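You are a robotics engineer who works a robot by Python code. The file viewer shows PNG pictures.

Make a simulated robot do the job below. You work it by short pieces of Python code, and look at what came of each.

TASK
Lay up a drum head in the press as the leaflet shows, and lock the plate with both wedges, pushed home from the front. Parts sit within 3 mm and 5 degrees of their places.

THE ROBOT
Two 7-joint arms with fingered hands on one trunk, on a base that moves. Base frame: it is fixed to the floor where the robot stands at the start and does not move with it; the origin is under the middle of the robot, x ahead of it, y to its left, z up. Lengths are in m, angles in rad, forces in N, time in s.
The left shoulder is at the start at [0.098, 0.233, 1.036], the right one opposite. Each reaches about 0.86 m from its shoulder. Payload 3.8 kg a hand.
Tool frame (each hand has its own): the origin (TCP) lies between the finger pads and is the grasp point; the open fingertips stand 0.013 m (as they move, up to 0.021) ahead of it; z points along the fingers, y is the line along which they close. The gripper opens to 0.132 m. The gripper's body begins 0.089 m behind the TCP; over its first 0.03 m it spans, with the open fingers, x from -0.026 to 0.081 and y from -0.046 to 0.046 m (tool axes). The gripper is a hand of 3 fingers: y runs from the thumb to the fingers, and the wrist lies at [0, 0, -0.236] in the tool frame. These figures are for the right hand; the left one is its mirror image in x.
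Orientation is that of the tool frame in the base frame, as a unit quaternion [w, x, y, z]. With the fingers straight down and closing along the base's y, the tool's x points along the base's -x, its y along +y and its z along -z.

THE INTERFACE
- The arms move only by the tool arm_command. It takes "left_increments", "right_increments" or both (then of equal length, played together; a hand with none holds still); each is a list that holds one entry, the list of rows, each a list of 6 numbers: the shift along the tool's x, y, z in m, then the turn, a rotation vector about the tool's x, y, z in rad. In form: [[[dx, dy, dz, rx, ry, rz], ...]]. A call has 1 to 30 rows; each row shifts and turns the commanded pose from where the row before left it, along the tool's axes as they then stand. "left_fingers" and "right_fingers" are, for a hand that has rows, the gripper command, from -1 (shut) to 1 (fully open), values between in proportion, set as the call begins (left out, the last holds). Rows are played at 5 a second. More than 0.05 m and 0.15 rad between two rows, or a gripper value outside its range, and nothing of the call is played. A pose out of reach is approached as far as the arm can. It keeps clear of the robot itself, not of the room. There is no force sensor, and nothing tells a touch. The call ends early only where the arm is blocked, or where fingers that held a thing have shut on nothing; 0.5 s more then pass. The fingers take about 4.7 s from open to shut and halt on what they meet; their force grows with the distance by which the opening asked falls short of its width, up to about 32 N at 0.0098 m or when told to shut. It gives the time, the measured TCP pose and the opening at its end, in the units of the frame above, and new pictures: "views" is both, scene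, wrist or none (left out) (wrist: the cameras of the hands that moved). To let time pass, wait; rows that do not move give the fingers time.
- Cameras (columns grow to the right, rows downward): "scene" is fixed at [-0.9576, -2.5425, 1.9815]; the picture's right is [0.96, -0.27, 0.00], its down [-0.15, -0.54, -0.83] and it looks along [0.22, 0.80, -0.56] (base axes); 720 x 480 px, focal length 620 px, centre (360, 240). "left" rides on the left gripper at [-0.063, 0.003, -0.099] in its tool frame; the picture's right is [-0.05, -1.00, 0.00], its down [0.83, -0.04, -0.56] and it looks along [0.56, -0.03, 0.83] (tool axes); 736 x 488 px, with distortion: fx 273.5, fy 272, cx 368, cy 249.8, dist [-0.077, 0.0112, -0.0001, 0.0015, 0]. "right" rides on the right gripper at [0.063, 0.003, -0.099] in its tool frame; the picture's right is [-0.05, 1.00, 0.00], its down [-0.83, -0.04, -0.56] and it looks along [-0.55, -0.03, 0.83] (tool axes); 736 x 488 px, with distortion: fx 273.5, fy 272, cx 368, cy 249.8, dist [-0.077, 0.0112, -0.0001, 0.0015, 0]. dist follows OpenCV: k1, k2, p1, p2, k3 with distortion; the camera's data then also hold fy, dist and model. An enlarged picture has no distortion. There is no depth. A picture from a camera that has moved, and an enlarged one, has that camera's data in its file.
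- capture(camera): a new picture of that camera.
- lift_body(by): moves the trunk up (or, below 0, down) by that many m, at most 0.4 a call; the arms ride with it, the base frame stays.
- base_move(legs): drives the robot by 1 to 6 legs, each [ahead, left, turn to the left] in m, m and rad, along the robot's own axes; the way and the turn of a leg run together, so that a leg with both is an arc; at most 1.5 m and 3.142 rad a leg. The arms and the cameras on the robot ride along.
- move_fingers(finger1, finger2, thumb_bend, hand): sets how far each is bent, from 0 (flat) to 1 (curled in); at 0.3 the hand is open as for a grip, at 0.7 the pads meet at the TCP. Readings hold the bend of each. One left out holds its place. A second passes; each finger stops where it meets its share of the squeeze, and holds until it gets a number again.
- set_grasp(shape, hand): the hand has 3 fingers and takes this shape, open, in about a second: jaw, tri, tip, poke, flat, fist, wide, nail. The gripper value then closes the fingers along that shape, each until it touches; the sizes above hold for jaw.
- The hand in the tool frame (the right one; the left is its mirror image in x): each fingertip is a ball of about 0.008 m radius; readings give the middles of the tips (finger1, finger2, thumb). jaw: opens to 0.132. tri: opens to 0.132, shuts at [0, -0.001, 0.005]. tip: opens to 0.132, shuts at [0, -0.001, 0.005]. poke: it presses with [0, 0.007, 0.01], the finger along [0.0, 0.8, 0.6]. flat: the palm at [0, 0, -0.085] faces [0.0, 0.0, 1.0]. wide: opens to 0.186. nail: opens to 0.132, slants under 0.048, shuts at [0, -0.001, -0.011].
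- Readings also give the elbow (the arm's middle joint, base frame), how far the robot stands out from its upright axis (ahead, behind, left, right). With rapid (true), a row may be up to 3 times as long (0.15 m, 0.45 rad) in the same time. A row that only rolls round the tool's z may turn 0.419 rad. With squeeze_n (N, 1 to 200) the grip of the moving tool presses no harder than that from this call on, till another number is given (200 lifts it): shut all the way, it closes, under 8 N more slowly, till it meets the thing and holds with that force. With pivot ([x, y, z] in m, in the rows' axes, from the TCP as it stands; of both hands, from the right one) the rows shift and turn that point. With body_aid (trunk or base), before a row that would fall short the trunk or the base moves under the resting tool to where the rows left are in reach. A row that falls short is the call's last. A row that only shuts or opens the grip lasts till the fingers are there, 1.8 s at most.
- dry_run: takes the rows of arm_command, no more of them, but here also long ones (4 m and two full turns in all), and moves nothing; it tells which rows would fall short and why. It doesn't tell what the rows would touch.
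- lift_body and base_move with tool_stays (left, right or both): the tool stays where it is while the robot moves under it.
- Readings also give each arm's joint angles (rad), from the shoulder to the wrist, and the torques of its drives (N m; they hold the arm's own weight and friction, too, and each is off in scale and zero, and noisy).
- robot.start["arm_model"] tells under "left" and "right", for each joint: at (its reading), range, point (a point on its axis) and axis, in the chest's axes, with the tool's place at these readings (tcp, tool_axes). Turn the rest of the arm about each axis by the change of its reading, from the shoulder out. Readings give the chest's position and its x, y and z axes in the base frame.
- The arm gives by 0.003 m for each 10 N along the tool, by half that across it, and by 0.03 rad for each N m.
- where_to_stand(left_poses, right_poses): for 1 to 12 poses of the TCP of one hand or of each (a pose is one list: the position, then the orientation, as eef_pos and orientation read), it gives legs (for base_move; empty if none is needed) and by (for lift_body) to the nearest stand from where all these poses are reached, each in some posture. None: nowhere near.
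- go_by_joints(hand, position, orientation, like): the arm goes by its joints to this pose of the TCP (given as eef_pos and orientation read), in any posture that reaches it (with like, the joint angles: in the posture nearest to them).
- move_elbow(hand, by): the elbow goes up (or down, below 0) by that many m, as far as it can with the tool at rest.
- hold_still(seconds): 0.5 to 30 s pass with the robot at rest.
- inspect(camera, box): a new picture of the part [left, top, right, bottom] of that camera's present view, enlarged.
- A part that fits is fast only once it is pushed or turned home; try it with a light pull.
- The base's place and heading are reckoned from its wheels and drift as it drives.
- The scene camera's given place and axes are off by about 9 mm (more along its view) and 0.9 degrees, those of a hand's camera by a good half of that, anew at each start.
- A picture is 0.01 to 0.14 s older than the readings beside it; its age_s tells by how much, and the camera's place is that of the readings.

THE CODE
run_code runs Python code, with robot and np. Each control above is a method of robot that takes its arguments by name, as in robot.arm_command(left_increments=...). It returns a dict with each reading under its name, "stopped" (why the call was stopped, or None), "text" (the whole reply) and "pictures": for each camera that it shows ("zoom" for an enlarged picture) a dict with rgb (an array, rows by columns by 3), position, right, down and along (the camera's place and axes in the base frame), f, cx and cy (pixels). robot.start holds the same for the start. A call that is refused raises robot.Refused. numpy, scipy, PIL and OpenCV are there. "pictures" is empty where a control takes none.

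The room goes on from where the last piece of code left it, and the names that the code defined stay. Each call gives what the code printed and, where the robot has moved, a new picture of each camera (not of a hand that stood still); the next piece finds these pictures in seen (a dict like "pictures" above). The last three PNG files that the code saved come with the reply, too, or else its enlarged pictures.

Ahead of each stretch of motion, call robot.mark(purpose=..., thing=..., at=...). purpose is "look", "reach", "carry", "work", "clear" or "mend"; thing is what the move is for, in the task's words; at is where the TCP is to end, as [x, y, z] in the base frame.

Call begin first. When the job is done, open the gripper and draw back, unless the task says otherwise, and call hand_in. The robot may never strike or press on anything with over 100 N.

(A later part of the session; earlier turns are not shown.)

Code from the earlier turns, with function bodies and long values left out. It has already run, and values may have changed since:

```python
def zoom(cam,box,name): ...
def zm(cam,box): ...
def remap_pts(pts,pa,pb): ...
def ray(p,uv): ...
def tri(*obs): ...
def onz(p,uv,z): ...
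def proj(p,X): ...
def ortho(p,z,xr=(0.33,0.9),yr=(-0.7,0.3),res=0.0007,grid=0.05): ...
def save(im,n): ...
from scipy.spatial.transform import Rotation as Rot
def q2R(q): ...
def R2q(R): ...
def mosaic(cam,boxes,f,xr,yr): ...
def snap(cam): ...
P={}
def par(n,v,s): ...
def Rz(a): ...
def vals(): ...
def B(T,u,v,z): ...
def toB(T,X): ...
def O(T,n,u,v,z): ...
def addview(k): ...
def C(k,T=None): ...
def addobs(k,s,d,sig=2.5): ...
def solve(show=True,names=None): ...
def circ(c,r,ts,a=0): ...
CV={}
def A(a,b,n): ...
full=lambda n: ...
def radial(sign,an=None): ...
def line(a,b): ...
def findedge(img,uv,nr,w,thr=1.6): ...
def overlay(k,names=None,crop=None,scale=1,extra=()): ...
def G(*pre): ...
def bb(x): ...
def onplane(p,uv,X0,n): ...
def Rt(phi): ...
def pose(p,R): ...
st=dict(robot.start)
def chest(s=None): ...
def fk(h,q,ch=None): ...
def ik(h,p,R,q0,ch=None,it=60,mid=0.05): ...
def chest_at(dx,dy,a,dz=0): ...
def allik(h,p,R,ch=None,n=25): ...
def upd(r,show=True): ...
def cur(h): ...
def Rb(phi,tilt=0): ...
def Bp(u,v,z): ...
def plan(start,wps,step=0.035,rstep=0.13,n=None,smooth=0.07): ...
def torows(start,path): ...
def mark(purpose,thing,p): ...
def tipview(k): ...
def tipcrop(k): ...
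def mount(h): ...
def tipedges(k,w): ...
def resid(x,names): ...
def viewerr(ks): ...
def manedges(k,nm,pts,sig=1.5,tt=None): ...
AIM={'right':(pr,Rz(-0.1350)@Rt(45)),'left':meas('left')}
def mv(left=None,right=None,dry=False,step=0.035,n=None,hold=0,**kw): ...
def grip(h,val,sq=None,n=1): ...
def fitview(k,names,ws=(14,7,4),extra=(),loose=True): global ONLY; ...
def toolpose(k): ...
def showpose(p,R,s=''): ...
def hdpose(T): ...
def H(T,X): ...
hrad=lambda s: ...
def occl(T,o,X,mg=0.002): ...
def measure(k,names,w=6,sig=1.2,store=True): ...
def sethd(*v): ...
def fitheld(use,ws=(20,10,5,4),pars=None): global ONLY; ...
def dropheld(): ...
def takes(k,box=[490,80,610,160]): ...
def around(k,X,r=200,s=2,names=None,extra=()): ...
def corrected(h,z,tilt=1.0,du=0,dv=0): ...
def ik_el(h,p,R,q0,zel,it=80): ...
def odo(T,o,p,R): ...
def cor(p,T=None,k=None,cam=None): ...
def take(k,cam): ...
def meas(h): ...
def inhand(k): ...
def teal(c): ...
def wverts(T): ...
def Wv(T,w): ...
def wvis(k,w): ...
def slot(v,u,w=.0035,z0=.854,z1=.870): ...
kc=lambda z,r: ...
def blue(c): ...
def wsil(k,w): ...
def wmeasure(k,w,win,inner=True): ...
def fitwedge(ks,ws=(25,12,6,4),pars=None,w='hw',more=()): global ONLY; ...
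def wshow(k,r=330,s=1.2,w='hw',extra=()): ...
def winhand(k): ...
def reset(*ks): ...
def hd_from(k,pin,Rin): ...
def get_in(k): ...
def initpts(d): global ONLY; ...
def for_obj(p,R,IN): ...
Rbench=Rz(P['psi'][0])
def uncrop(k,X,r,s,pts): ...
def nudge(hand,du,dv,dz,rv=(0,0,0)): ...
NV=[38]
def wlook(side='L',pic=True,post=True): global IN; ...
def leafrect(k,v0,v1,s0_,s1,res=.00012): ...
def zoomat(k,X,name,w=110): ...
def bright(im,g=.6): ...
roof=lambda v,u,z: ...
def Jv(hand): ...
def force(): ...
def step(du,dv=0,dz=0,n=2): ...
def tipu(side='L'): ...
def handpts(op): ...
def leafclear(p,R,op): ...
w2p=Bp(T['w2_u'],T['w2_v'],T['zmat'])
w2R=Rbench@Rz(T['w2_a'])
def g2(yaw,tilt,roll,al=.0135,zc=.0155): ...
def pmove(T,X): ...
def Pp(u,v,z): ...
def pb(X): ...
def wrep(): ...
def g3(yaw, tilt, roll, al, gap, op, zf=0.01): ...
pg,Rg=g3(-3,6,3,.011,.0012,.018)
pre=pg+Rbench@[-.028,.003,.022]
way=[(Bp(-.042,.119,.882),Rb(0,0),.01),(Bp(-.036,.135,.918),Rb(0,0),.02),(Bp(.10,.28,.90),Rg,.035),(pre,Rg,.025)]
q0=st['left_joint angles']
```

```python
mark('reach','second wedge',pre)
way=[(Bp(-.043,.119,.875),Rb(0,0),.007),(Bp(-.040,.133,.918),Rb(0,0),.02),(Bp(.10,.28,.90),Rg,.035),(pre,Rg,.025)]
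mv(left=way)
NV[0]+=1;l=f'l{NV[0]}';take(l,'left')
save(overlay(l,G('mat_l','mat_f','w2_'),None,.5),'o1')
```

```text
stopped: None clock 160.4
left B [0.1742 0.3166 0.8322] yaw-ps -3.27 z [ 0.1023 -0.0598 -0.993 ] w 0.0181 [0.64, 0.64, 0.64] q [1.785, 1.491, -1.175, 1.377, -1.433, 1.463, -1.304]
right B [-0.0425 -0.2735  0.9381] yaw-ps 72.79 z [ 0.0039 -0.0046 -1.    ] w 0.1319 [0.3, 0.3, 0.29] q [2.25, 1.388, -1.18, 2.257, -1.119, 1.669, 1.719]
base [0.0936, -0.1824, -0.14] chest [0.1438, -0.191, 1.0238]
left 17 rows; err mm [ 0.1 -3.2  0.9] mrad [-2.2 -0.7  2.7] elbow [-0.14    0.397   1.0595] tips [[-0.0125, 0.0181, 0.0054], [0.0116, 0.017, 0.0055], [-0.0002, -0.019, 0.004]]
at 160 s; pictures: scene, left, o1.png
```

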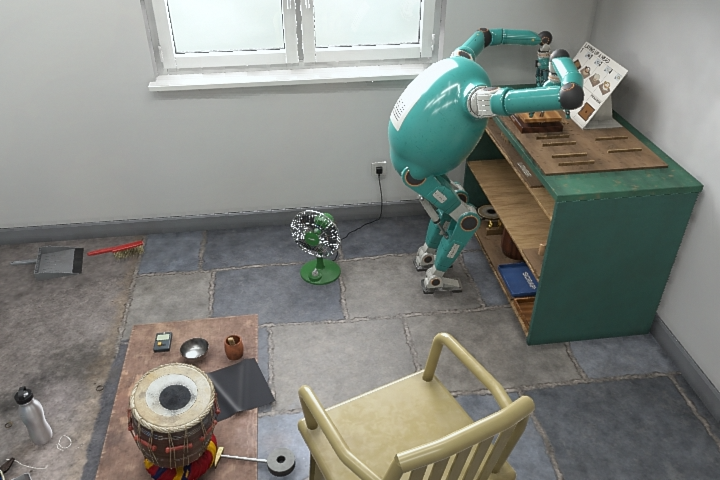

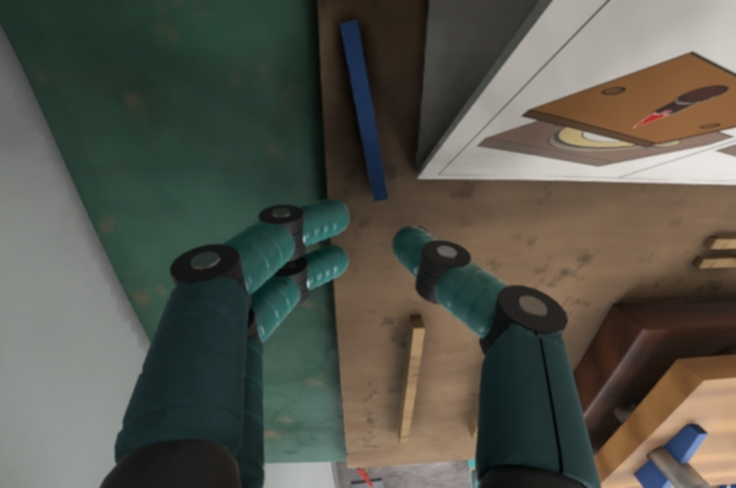

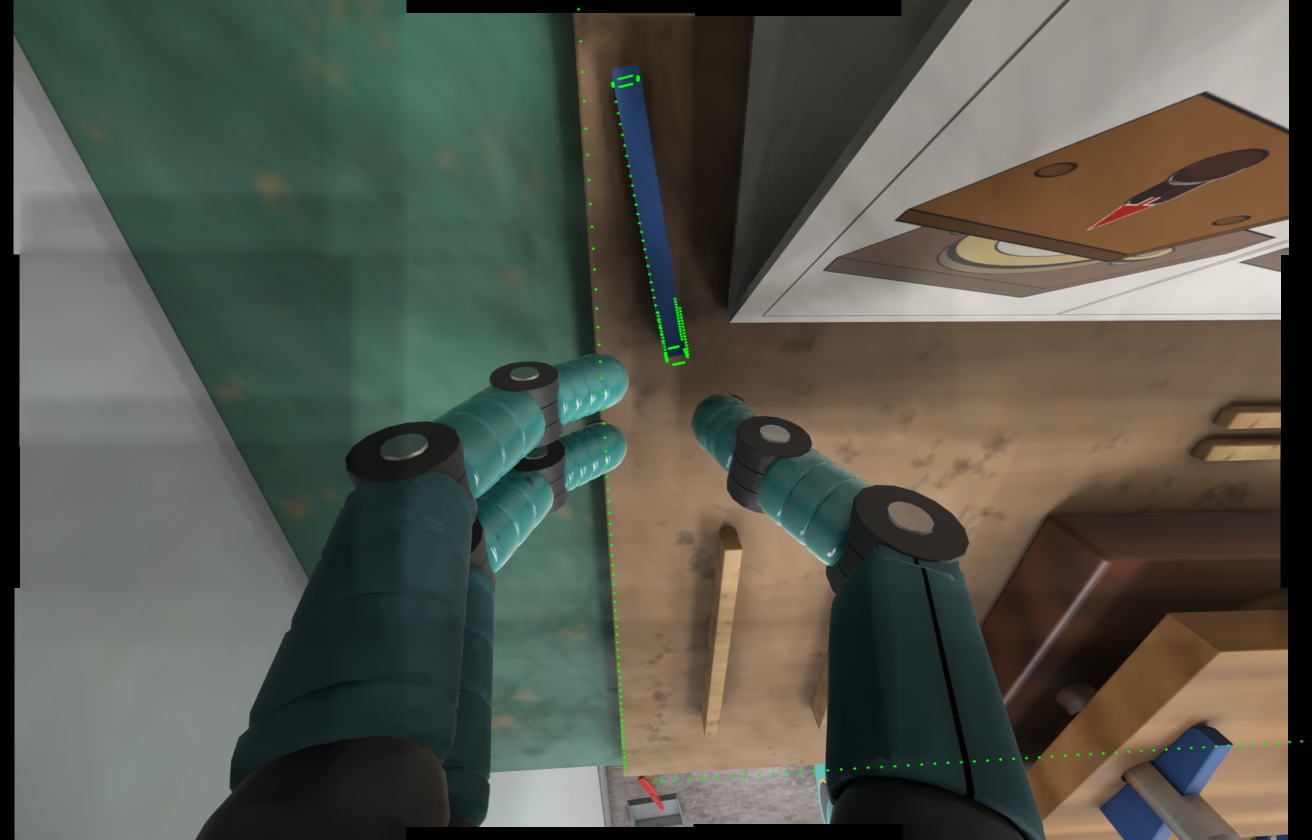

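```python
fitview(l,G('mat_l','mat_f','sp_b','sp_l'),(20,10,5))
showpose(*toolpose(l),'tool')
par('lf_u',.1941,.02);par('lf_v',.2918,.02);par('lf_z',.8001,.02);par('lf_a',0,.05)
def lfp(T,s,t):
    s=np.atleast_1d(s);t=np.atleast_1d(t);s,t=np.broadcast_arrays(s,t)
    return B(T,T['lf_u'],T['lf_v'],T['lf_z'])+np.c_[s*.5,-t,s*.866]@Rz(T['psi']+T['lf_a']).T
CV['hlf_e']=(lambda T,ts:lfp(T,ts*.07,0),np.linspace(.03,1,25),None)
CV['hlf_b']=(lambda T,ts:lfp(T,0,ts*.1),np.linspace(.03,1,25),None)
ONLY=[l,'l22','r55']
for w in(14,7,4):
    for k in ONLY: measure(k,['hlf_e','hlf_b'],w)
    solve(w==4,['lf_u','lf_v','lf_z','lf_a'])
ONLY=None
fitwedge([l],(30,15,8,4),['w2_u','w2_v','w2_a'],w='w2')
save(around(l,Bp(.215,.305,.8),400,1.3,wvis(l,'w2')+['hlf_e','hlf_b','mat_l']),'o1')
save(np.hstack([around('l22',w2p,150,2.5,wvis('l22','w2')+['hlf_e','hlf_b','mat_l']),around('r55',w2p,75,5,wvis('r55','w2')+['hlf_e','hlf_b','mat_l'])]),'o2')
```

```text
tool [0.1722 0.3181 0.832 ] yaw -3.20 z [ 0.0996 -0.0542 -0.9935]
cost 64.27496023807522 475
lf_u 0.1944±0.1; lf_v 0.2923±0.1; lf_z 0.7992±0.1; lf_a 0.0014±1.3
cost 23.270003153078363 134
w2_u 0.1872±0.1; w2_v 0.3116±0.1; w2_a 0.1901±1.1
at 160 s; pictures: o1.png, o2.png
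```

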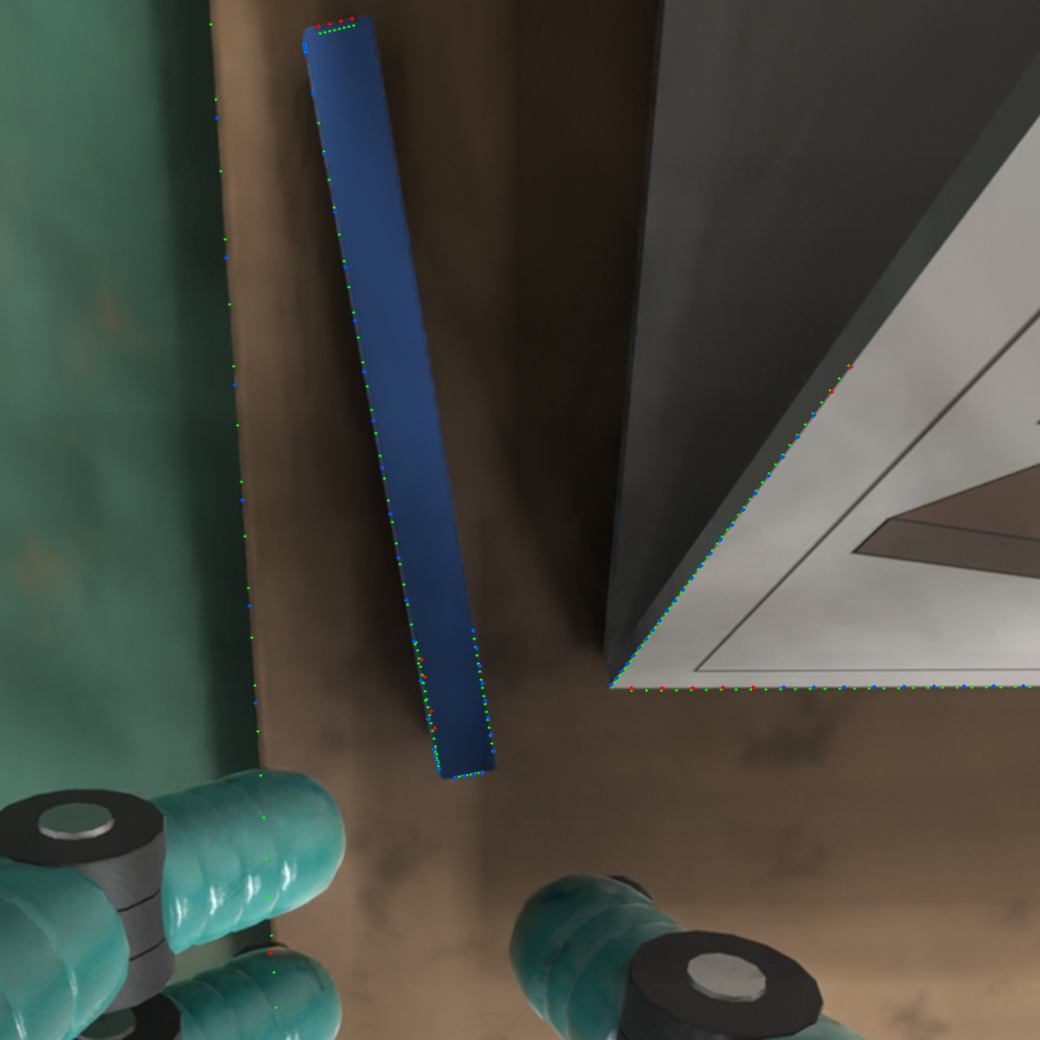

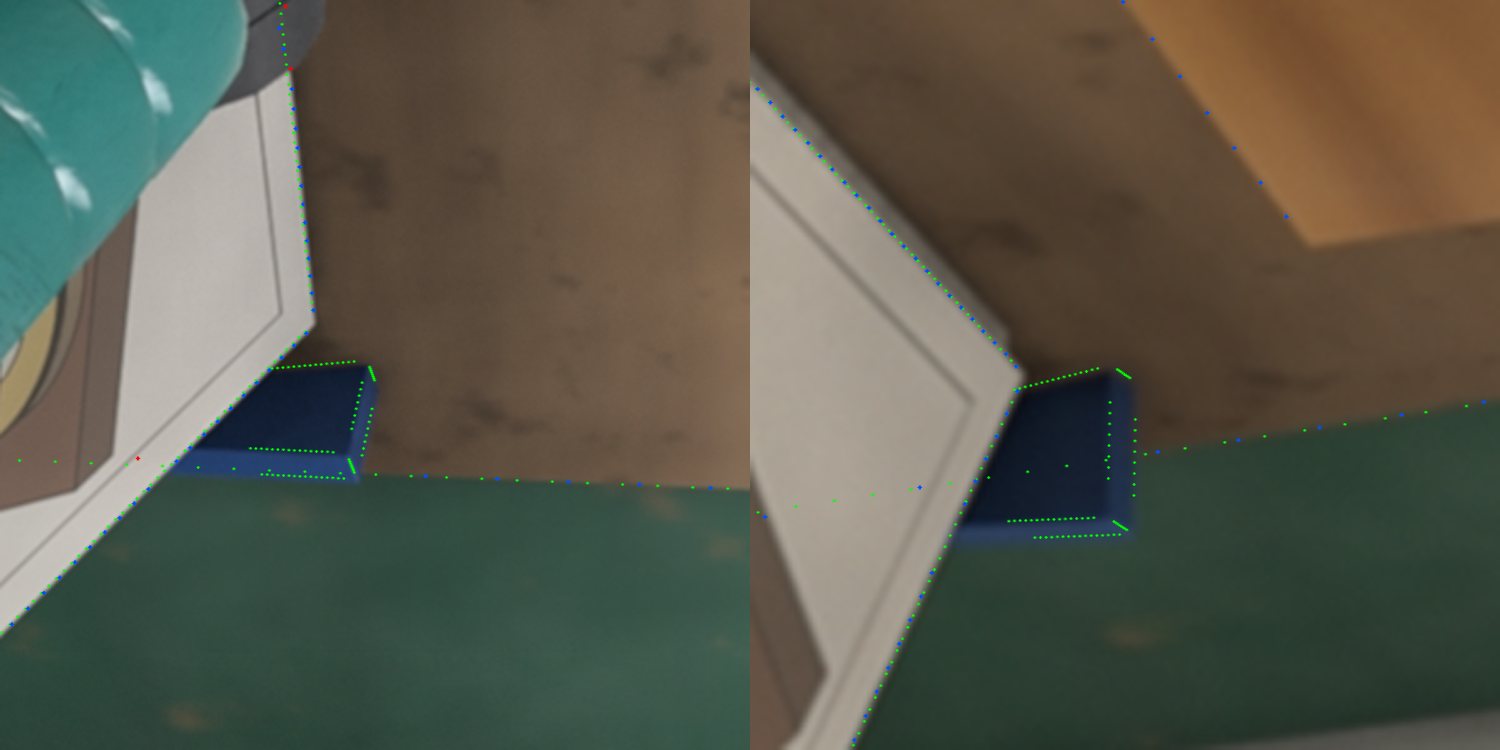

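```python
w2p=Bp(P['w2_u'][0],P['w2_v'][0],.7935);w2R=Rbench@Rz(P['w2_a'][0])
def leafclear(p,R,op):
    T=vals();Hh=handpts(op);Hh[:5,3]=.009;X=np.array([toB(T,p+R@x) for x in Hh[:,:3]]);s=(X[:,0]-T['lf_u'])*.5+(X[:,2]-T['lf_z'])*.866;d=-(X[:,0]-T['lf_u'])*.866+(X[:,2]-T['lf_z'])*.5
    D=np.sqrt(np.maximum(d,0)**2+np.maximum(X[:,1]-T['lf_v'],0)**2+np.maximum(-s-.005,0)**2+np.maximum(s-.3,0)**2)-Hh[:,3];return round(D.min(),4),int(D.argmin())
for al,gap in((-.002,.002),(.001,.001),(.004,0),(.007,-.001),(.008,-.0015),(.009,-.002)):
    p,R=g3(-6,6,2.5,al,gap,.0185,.0106);print(al,gap,leafclear(p,R,.0185),np.round((p+np.array(st['left_fingertips'])@R.T-w2p)@w2R,4).tolist())
AIM['left']=(toolpose(l)[0],AIM['left'][1])
p1,R1=g3(-6,6,2.5,-.002,.0015,.0185,.0112);pg,Rg=g3(-6,6,2.5,.008,-.0015,.0185,.0106)
mark('reach','second wedge',pg)
mv(left=[(p1,R1,.008)])
def look2():
    NV[0]+=1;l=f'l{NV[0]}';take(l,'left');fitview(l,G('mat_l','mat_f','hlf_'),(30,15,8))
    nn=[f'{l}_{a}{i}' for a in 't' for i in range(3)]
    for n in nn:P[n][2]=.003
    fitwedge([l],(20,10,5),['w2_u','w2_v','w2_a'],w='w2')
    global w2p,w2R
    w2p=Bp(P['w2_u'][0],P['w2_v'][0],.7935);w2R=Rbench@Rz(P['w2_a'][0])
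    p,R=toolpose(l);showpose(p,R,'tool');showpose(*AIM['left'],'aim');print(leafclear(p,R,st['left_width']),np.round((p+np.array(st['left_fingertips'])@R.T-w2p)@w2R,4).tolist())
    save(around(l,Bp(.21,.305,.8),420,1.2,wvis(l,'w2')+['hlf_e','hlf_b','mat_l']),'o1');return l
l=look2()
```

```text
-0.002 0.002 (np.float64(0.0015), 0) [[0.0207, 0.0166, 0.0115], [-0.0026, 0.0225, 0.0089], [-0.0021, -0.0152, 0.0132]]
0.001 0.001 (np.float64(0.0004), 0) [[0.0237, 0.0176, 0.0115], [0.0004, 0.0235, 0.0089], [0.0009, -0.0142, 0.0132]]
0.004 0 (np.float64(0.0001), 0) [[0.0267, 0.0186, 0.0115], [0.0034, 0.0245, 0.0089], [0.0039, -0.0132, 0.0132]]
0.007 -0.001 (np.float64(0.0), 1) [[0.0297, 0.0196, 0.0115], [0.0064, 0.0255, 0.0089], [0.0069, -0.0122, 0.0132]]
0.008 -0.0015 (np.float64(0.0002), 1) [[0.0307, 0.0201, 0.0115], [0.0074, 0.026, 0.0089], [0.0079, -0.0117, 0.0132]]
0.009 -0.002 (np.float64(0.0004), 1) [[0.0317, 0.0206, 0.0115], [0.0084, 0.0265, 0.0089], [0.0089, -0.0112, 0.0132]]
stopped: None clock 161.9
left B [0.1916 0.3154 0.8095] yaw-ps -6.02 z [ 0.0968 -0.0564 -0.9937] w 0.0181 [0.64, 0.64, 0.64] q [1.768, 1.422, -1.183, 1.292, -1.457, 1.436, -1.381]
right B [-0.0425 -0.2735  0.9381] yaw-ps 72.79 z [ 0.0039 -0.0046 -1.    ] w 0.1319 [0.3, 0.3, 0.29] q [2.25, 1.389, -1.18, 2.257, -1.119, 1.669, 1.719]
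base [0.0936, -0.1824, -0.14] chest [0.1438, -0.191, 1.0238]
left 6 rows; err mm [ 0.8  2.3 -0.9] mrad [-2.5  2.7  6. ] elbow [-0.1245  0.3867  1.0491] tips [[-0.0125, 0.0181, 0.0054], [0.0116, 0.017, 0.0055], [-0.0002, -0.019, 0.004]]
cost 16.493779206454725 109
w2_u 0.1867±0.1; w2_v 0.3117±0.1; w2_a 0.1714±11.0
tool [0.1892 0.3178 0.8114] yaw -5.99 z [ 0.1005 -0.0547 -0.9934]
aim [0.1894 0.3159 0.8104] yaw -6.26 z [ 0.0993 -0.0543 -0.9936]
(np.float64(0.0037), 0) [[0.0208, 0.0193, 0.013], [-0.0026, 0.0247, 0.0105], [-0.0012, -0.013, 0.0148]]
at 162 s; pictures: scene, left, o1.png
```

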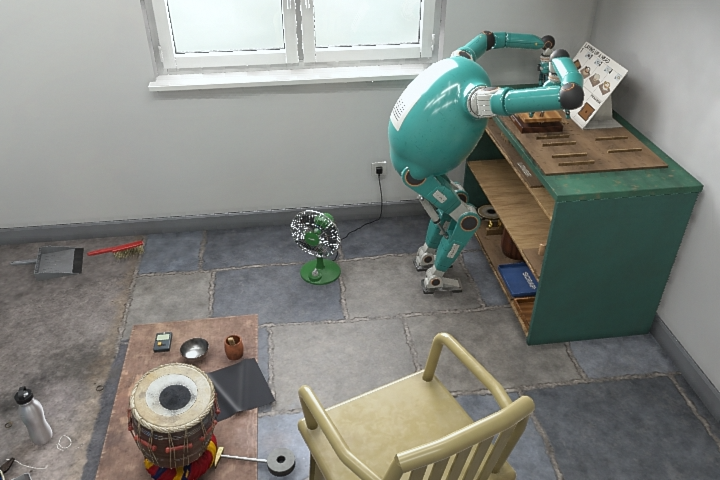

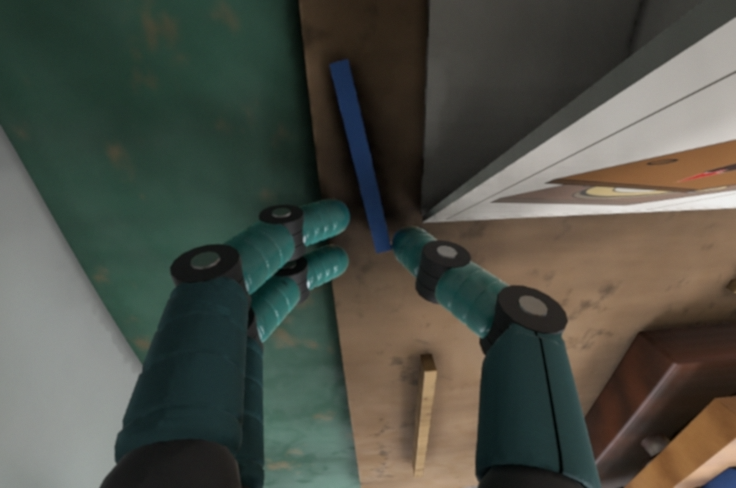

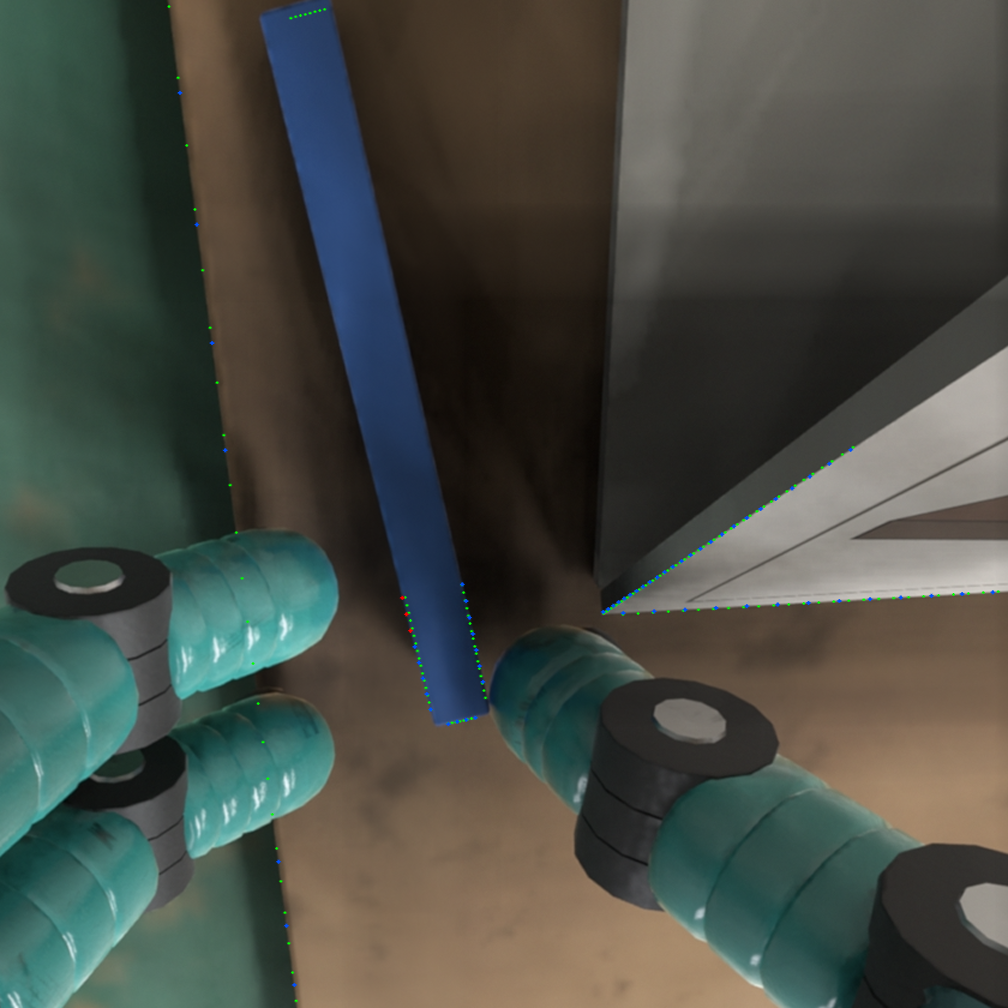

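```python
for n in G('w2_'):
    CV[n]=(CV[n][0],CV['hw_'+n[3:]][1],CV[n][2])
P['w2_a'][0]=.19;P['wL'][0]=.0748
p,R=toolpose(l);AIM['left']=(p+[0,0,-.001],AIM['left'][1])
a=nudge('left',.0092,.0027,-.0007)
mv(left=[(a[0],a[1],.004)])
l=look2()
```

```text
stopped: None clock 163.2
left B [0.2016 0.3184 0.8088] yaw-ps -6.02 z [ 0.0968 -0.0564 -0.9937] w 0.018 [0.64, 0.65, 0.64] q [1.777, 1.391, -1.183, 1.232, -1.463, 1.445, -1.408]
right B [-0.0425 -0.2735  0.938 ] yaw-ps 72.79 z [ 0.0039 -0.0046 -1.    ] w 0.1319 [0.3, 0.3, 0.29] q [2.25, 1.389, -1.18, 2.257, -1.119, 1.669, 1.719]
base [0.0936, -0.1824, -0.14] chest [0.1438, -0.191, 1.0238]
left 5 rows; err mm [ 1.8  0.6 -0.9] mrad [-2.5  2.7  6. ] elbow [-0.1131  0.3839  1.0453] tips [[-0.0125, 0.0181, 0.0054], [0.0116, 0.017, 0.0055], [-0.0006, -0.0179, 0.0044]]
cost 22.877823382005296 116
w2_u 0.1849±0.1; w2_v 0.3118±0.1; w2_a 0.1860±1.8
tool [0.1972 0.3195 0.8108] yaw -5.92 z [ 0.0974 -0.0476 -0.9941]
aim [0.1984 0.3205 0.8097] yaw -6.26 z [ 0.0993 -0.0543 -0.9936]
(np.float64(0.0002), 1) [[0.0311, 0.0188, 0.0125], [0.0078, 0.0244, 0.01], [0.0094, -0.0123, 0.0136]]
at 163 s; pictures: scene, left, o1.png
```

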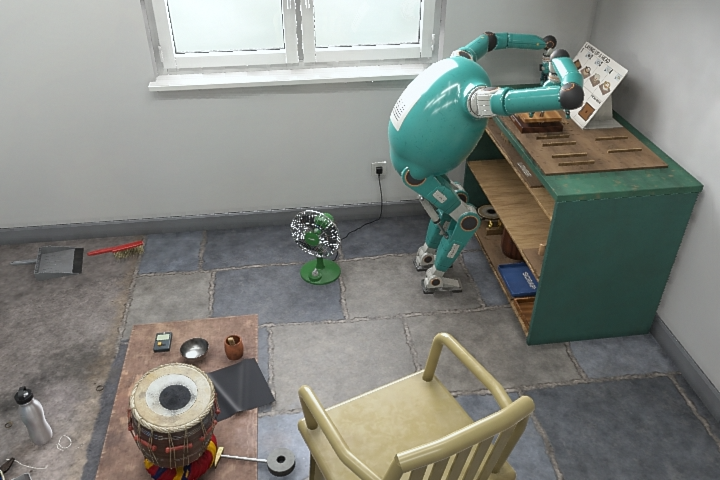

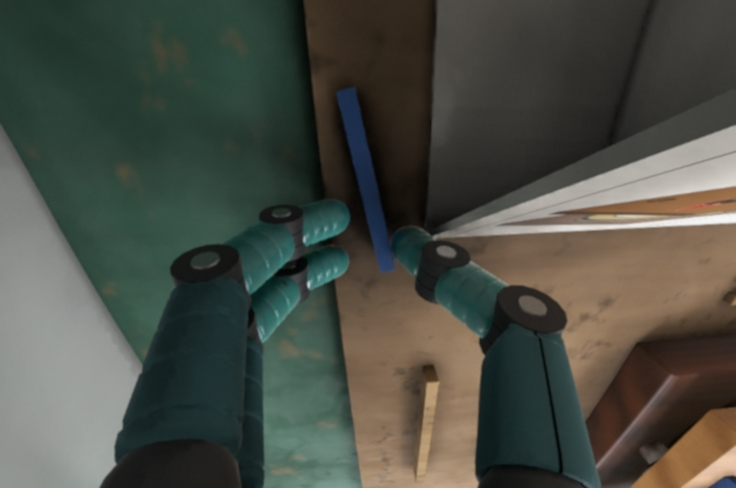

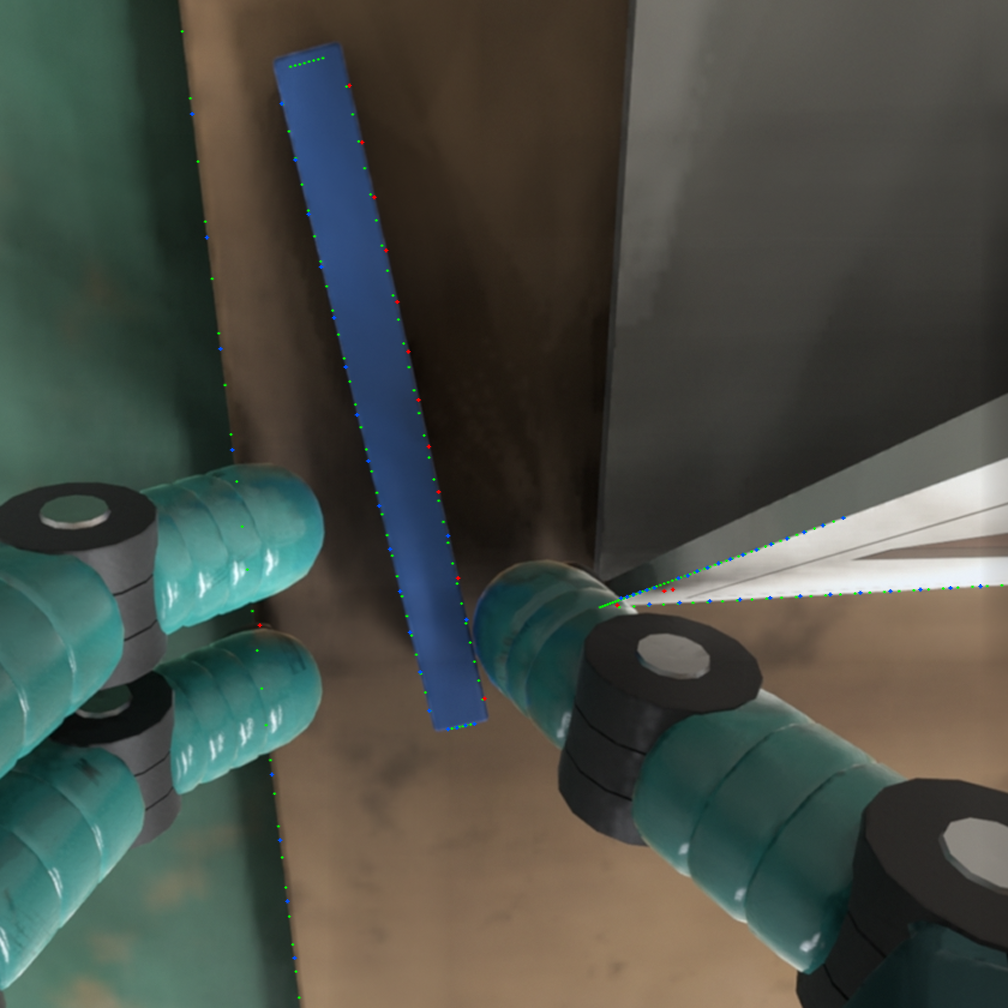

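```python
r=upd(robot.move_fingers(finger1=0.76,finger2=0.76,hand='left'),False)
print(r['stopped'],r['clock'],st['left_bend'],st['left_fingertips'],st['left_width'])
NV[0]+=1;l=f'l{NV[0]}';take(l,'left')
save(around(l,Bp(.21,.305,.8),420,1.2,['hlf_e','hlf_b','mat_l']),'o1')
```

```text
None 164.5 [0.78, 0.78, 0.62] [[-0.0119, -0.007, -0.0039], [0.0125, -0.0066, -0.0047], [0.0, -0.0243, 0.006]] 0.0088
at 164 s; pictures: scene, left, o1.png
```

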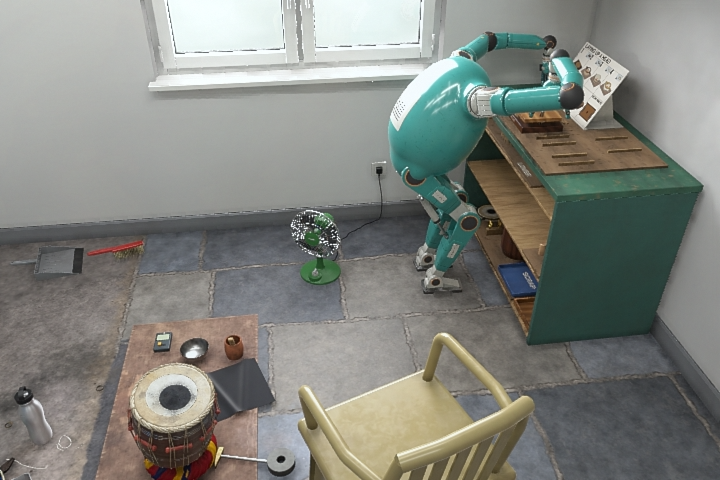

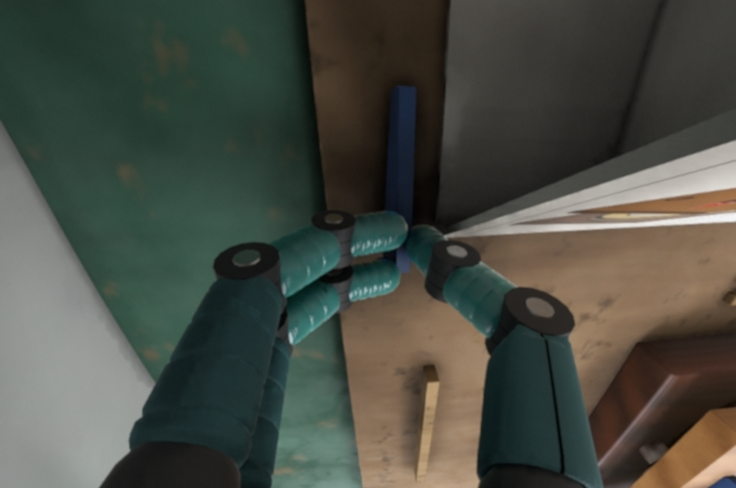

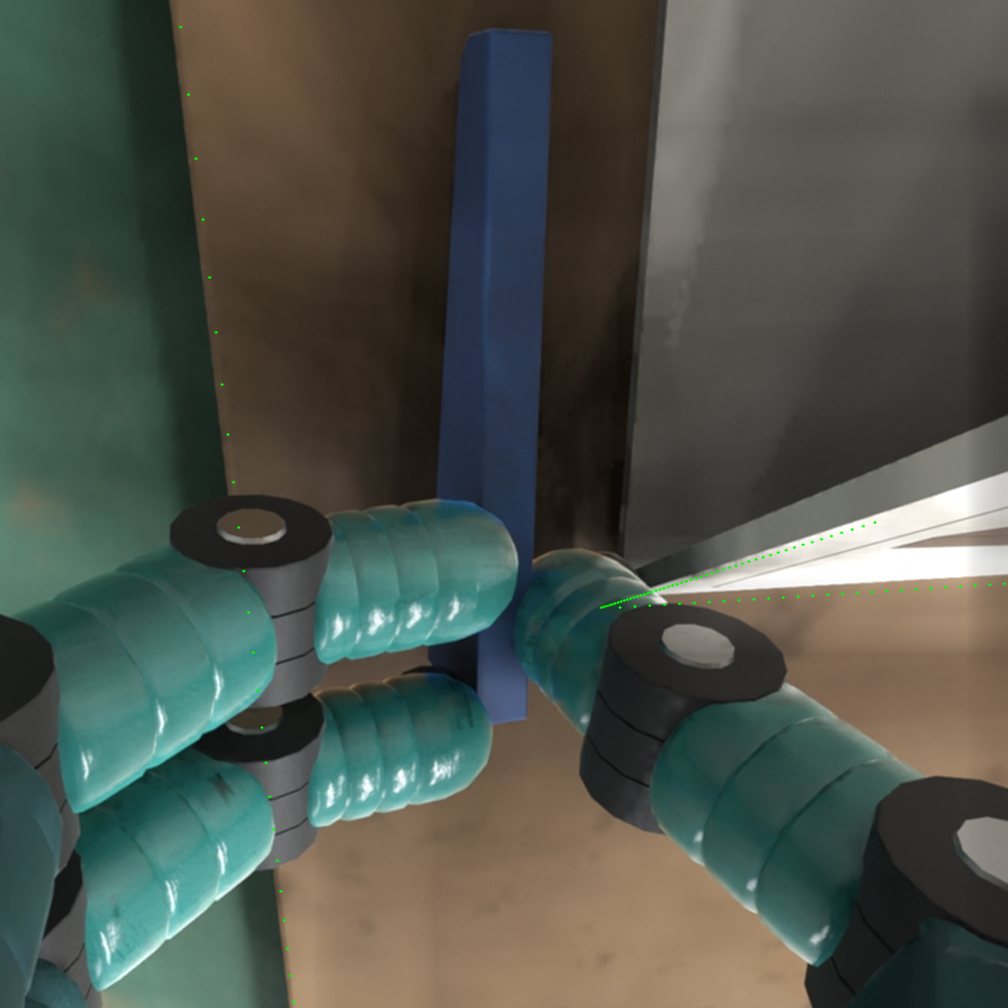

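```python
lp='l58';print(l,NV)
for a in 'tr':
    for i in range(3): P[f'{l}_{a}{i}'][0]=P[f'{l}_{a}{i}'][1]=P[f'l57_{a}{i}'][0]
fitview(l,G('mat_l','mat_f','sp_b','sp_l'),(20,10,5))
p,R=toolpose(l);showpose(p,R,'tool');showpose(*meas('left'),'meas')
print('tips',[bb(p+R@np.array(t)) for t in st['left_fingertips']])
sethd(.187,.310,.7955,-.1,.35,0)
save(around(l,Bp(.21,.305,.8),420,1.2,wvis(l,'hw')),'o2')
fitwedge([l],(25,12,6,4),['hd_u','hd_v','hd_a','hd_ru']);fitwedge([l],(6,4));winhand(l);print(np.round([bb(x) for x in Wv(vals(),'hw')],4))
save(around(l,Bp(.21,.305,.8),420,1.2,wvis(l,'hw')),'o1')
```

```text
l59 [59]
tool [0.1973 0.32   0.8105] yaw -5.98 z [ 0.102  -0.0526 -0.9934]
meas [0.2    0.3215 0.8092] yaw -5.91 z [ 0.0989 -0.0562 -0.9935]
tips [array([0.208 , 0.3121, 0.816 ]), array([0.1838, 0.315 , 0.8141]), array([0.1954, 0.2956, 0.8056])]
cost 7.4058020003982525 79
hd_u 0.1850±0.0; hd_v 0.3105±0.1; hd_a -0.0795±2.4; hd_ru 0.2805±8.5
cost 5.952448531867023 81
hd_u 0.1850±0.0; hd_v 0.3106±0.2; hd_z 0.7958±0.6; hd_a -0.0799±7.7; hd_ru 0.2799±9.1; hd_rv 0.0001±20.9
wedge in hand [ 0.0129 -0.0101  0.0138] axis [-0.9914  0.0284  0.1277] up [-0.1302 -0.3148 -0.9402]
tips in wedge frame [[0.0224, 0.0089, 0.0189], [-0.0019, 0.0092, 0.0164], [0.0113, -0.0108, 0.0135]]
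[[0.1847 0.3073 0.7949]
 [0.1852 0.3138 0.7967]
 [0.1847 0.3023 0.8122]
 [0.1852 0.3088 0.8141]
 [0.2593 0.3016 0.7932]
 [0.2598 0.3081 0.7951]
 [0.2593 0.2996 0.8002]
 [0.2598 0.3061 0.8021]]
at 164 s; pictures: o2.png, o1.png
```

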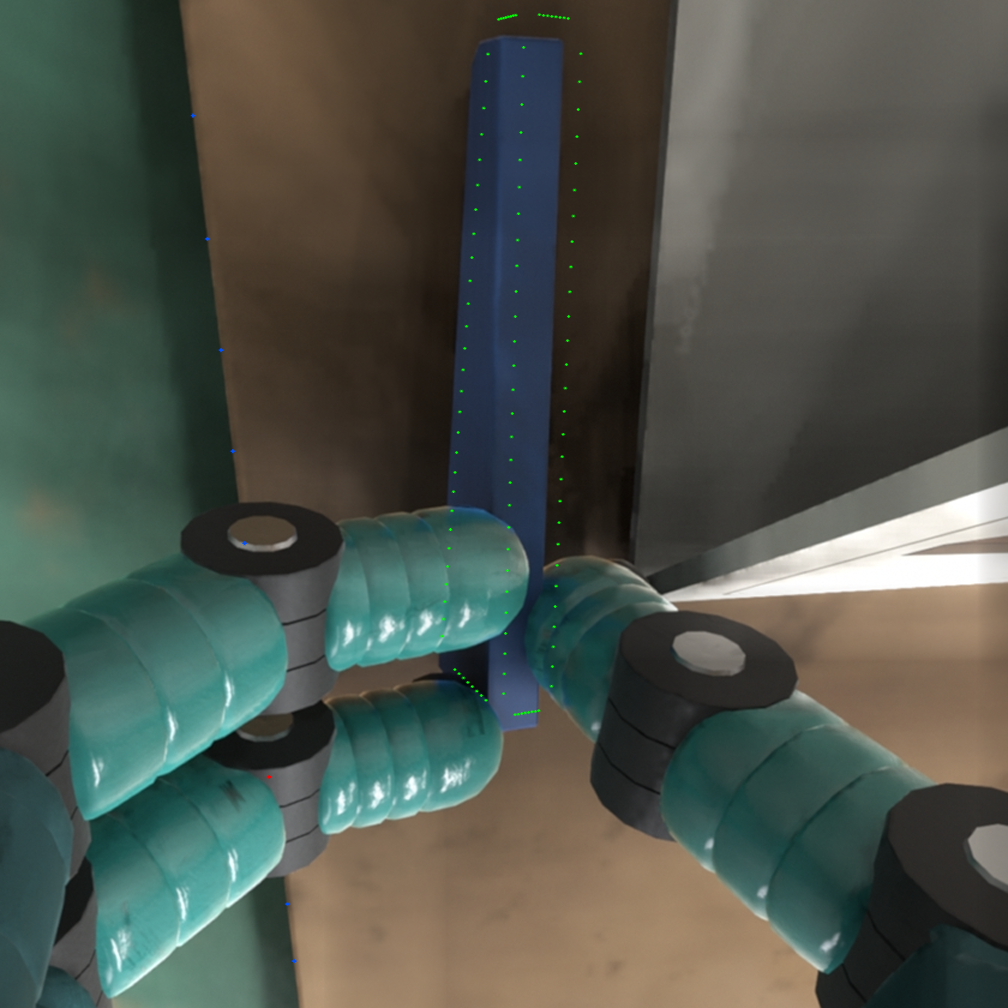

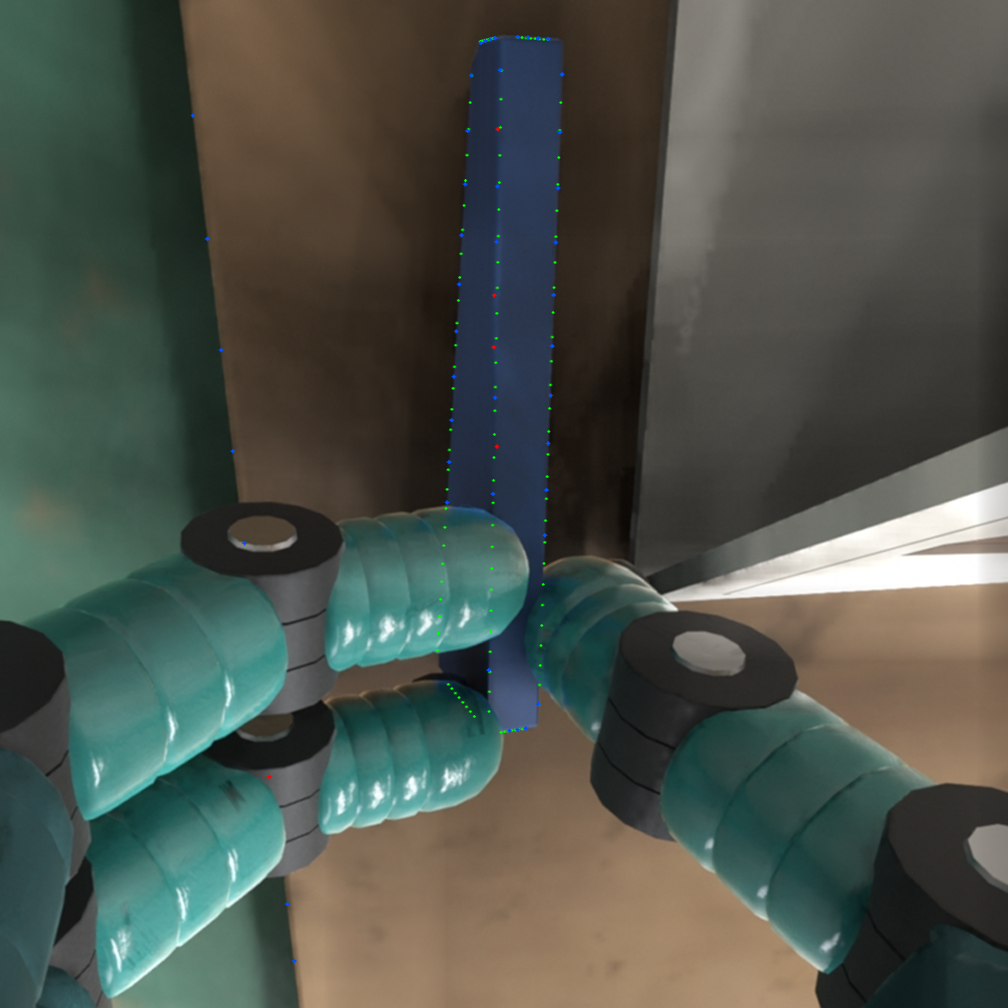

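```python
AIM['left']=(toolpose(l)[0]+[0,0,-.001],AIM['left'][1])
a=nudge('left',-.035,.007,0.0)
mark('mend','second wedge',a[0])
mv(left=[(nudge('left',-.006,.004,0.0003)[0],a[1],.005),(a[0],a[1],.009)])
NV[0]+=1;l=f'l{NV[0]}';take(l,'left')
fitview(l,G('mat_l','mat_f','sp_b','sp_l'),(20,10,5));showpose(*toolpose(l),'tool')
IN=get_in('l59');hd_from(l,*IN);fitwedge([l],(25,12,6,4));winhand(l);print(np.round([bb(x) for x in Wv(vals(),'hw')],4))
save(wshow(l,420,1.2),'o1');dropheld()
```

```text
stopped: None clock 166.4
left B [0.166  0.3279 0.8083] yaw-ps -6.02 z [ 0.0988 -0.0564 -0.9935] w 0.0073 [0.76, 0.76, 0.64] q [1.721, 1.515, -1.168, 1.407, -1.436, 1.41, -1.36]
right B [-0.0425 -0.2736  0.9381] yaw-ps 72.79 z [ 0.0039 -0.0046 -1.    ] w 0.1319 [0.3, 0.3, 0.29] q [2.25, 1.389, -1.18, 2.257, -1.119, 1.669, 1.719]
base [0.0936, -0.1824, -0.14] chest [0.1438, -0.191, 1.0238]
left 7 rows; err mm [ 2.3  3.6 -1.2] mrad [-2.5  0.7  6.1] elbow [-0.1498  0.4035  1.0555] tips [[-0.0114, -0.0026, -0.0022], [0.0121, -0.0024, -0.0018], [0.0002, -0.0207, 0.0053]]
tool [0.1638 0.3282 0.8089] yaw -5.99 z [ 0.0992 -0.0549 -0.9936]
cost 1.316728198778668 40
hd_u 0.1514±50.0; hd_v 0.3187±50.0; hd_z 0.7943±50.0; hd_a -0.0805±50.0; hd_ru 0.2776±50.0; hd_rv 0.0028±50.0
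wedge in hand [ 0.0128 -0.0101  0.0138] axis [-0.9914  0.0284  0.1277] up [-0.1302 -0.3148 -0.9402]
tips in wedge frame [[0.0222, 0.0125, 0.0159], [-0.0011, 0.0122, 0.0124], [0.0111, -0.0072, 0.013]]
[[0.1511 0.3154 0.7934]
 [0.1517 0.322  0.7952]
 [0.1512 0.3105 0.8107]
 [0.1517 0.317  0.8125]
 [0.2257 0.3097 0.7915]
 [0.2262 0.3162 0.7934]
 [0.2257 0.3077 0.7985]
 [0.2262 0.3142 0.8004]]
at 166 s; pictures: scene, left, o1.png
```

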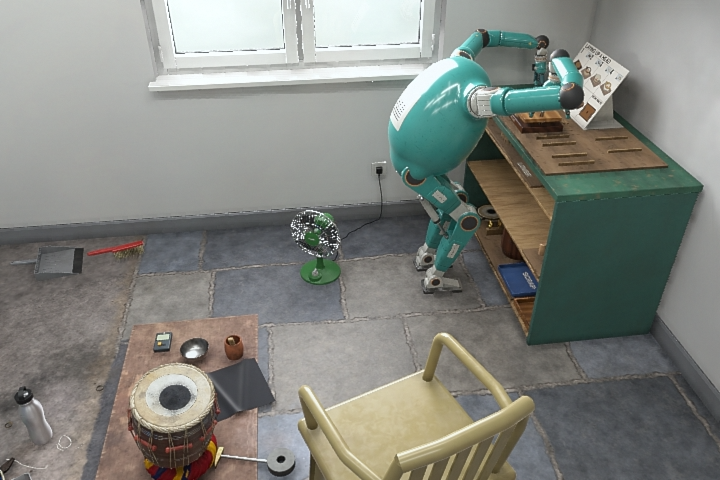

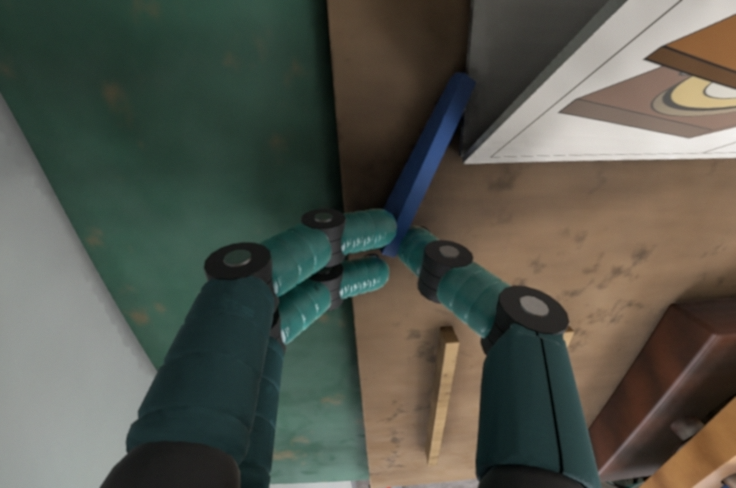

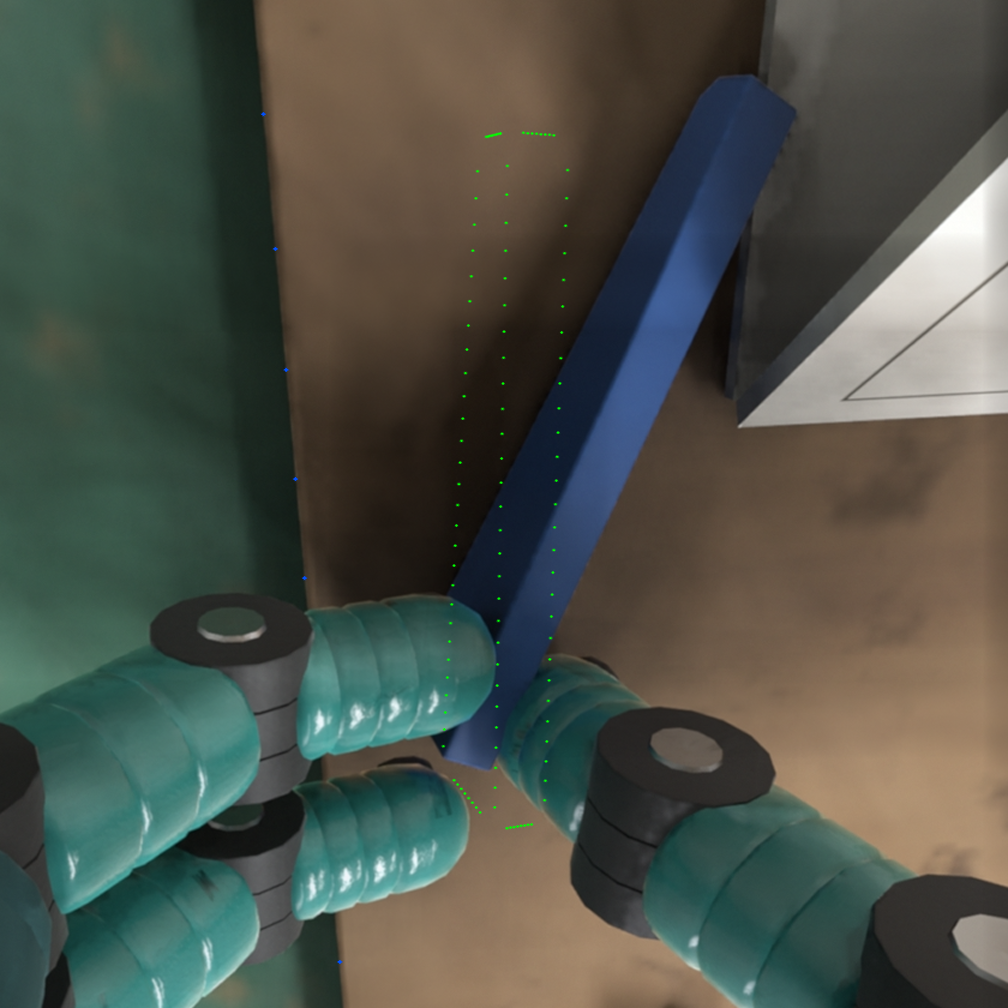

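```python
sethd(.158,.326,.7955,-.5,.3,-.15)
fitwedge([l],(40,25,12,6,4),['hd_u','hd_v','hd_a']);fitwedge([l],(20,12,6,4));winhand(l);print(np.round([bb(x) for x in Wv(vals(),'hw')],4))
q,Q=hdpose(vals());print('axes',Rbench.T@Q)
ONLY=[l]
P['lf_a'][0]=-.005
for w in(40,20,8,4):
    measure(l,['hlf_e','hlf_b'],w);solve(w==4,['lf_u','lf_v','lf_a'])
ONLY=None
save(around(l,Wv(vals(),'hw').mean(0),420,1.2,wvis(l,'hw')+G('hlf_')),'o1');dropheld()
```

```text
cost 15.307161311422222 75
hd_u 0.1636±0.1; hd_v 0.3257±0.1; hd_a -0.5045±2.7
cost 4.463230656253174 79
hd_u 0.1627±0.3; hd_v 0.3244±0.3; hd_z 0.7943±1.3; hd_a -0.4825±12.2; hd_ru 0.2375±11.1; hd_rv -0.1223±26.2
wedge in hand [ 0.0021 -0.0032  0.0146] axis [-0.9225 -0.3684  0.1152] up [-0.0043 -0.2887 -0.9574]
tips in wedge frame [[0.0103, 0.0102, 0.016], [-0.0114, 0.0012, 0.0154], [0.0072, -0.0122, 0.0139]]
[[0.1612 0.3215 0.7934]
 [0.1643 0.3273 0.7952]
 [0.159  0.3172 0.8108]
 [0.1621 0.323  0.8126]
 [0.2275 0.2868 0.7933]
 [0.2305 0.2926 0.7951]
 [0.2266 0.2851 0.8003]
 [0.2297 0.2909 0.8021]]
axes [[ 0.8859  0.4478 -0.1209]
 [-0.4638  0.8543 -0.2347]
 [-0.0019  0.264   0.9645]]
cost 4.146653335870602 126
lf_u 0.1960±0.1; lf_v 0.2873±0.1; lf_a -0.0008±1.1
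at 166 s; pictures: o1.png
```

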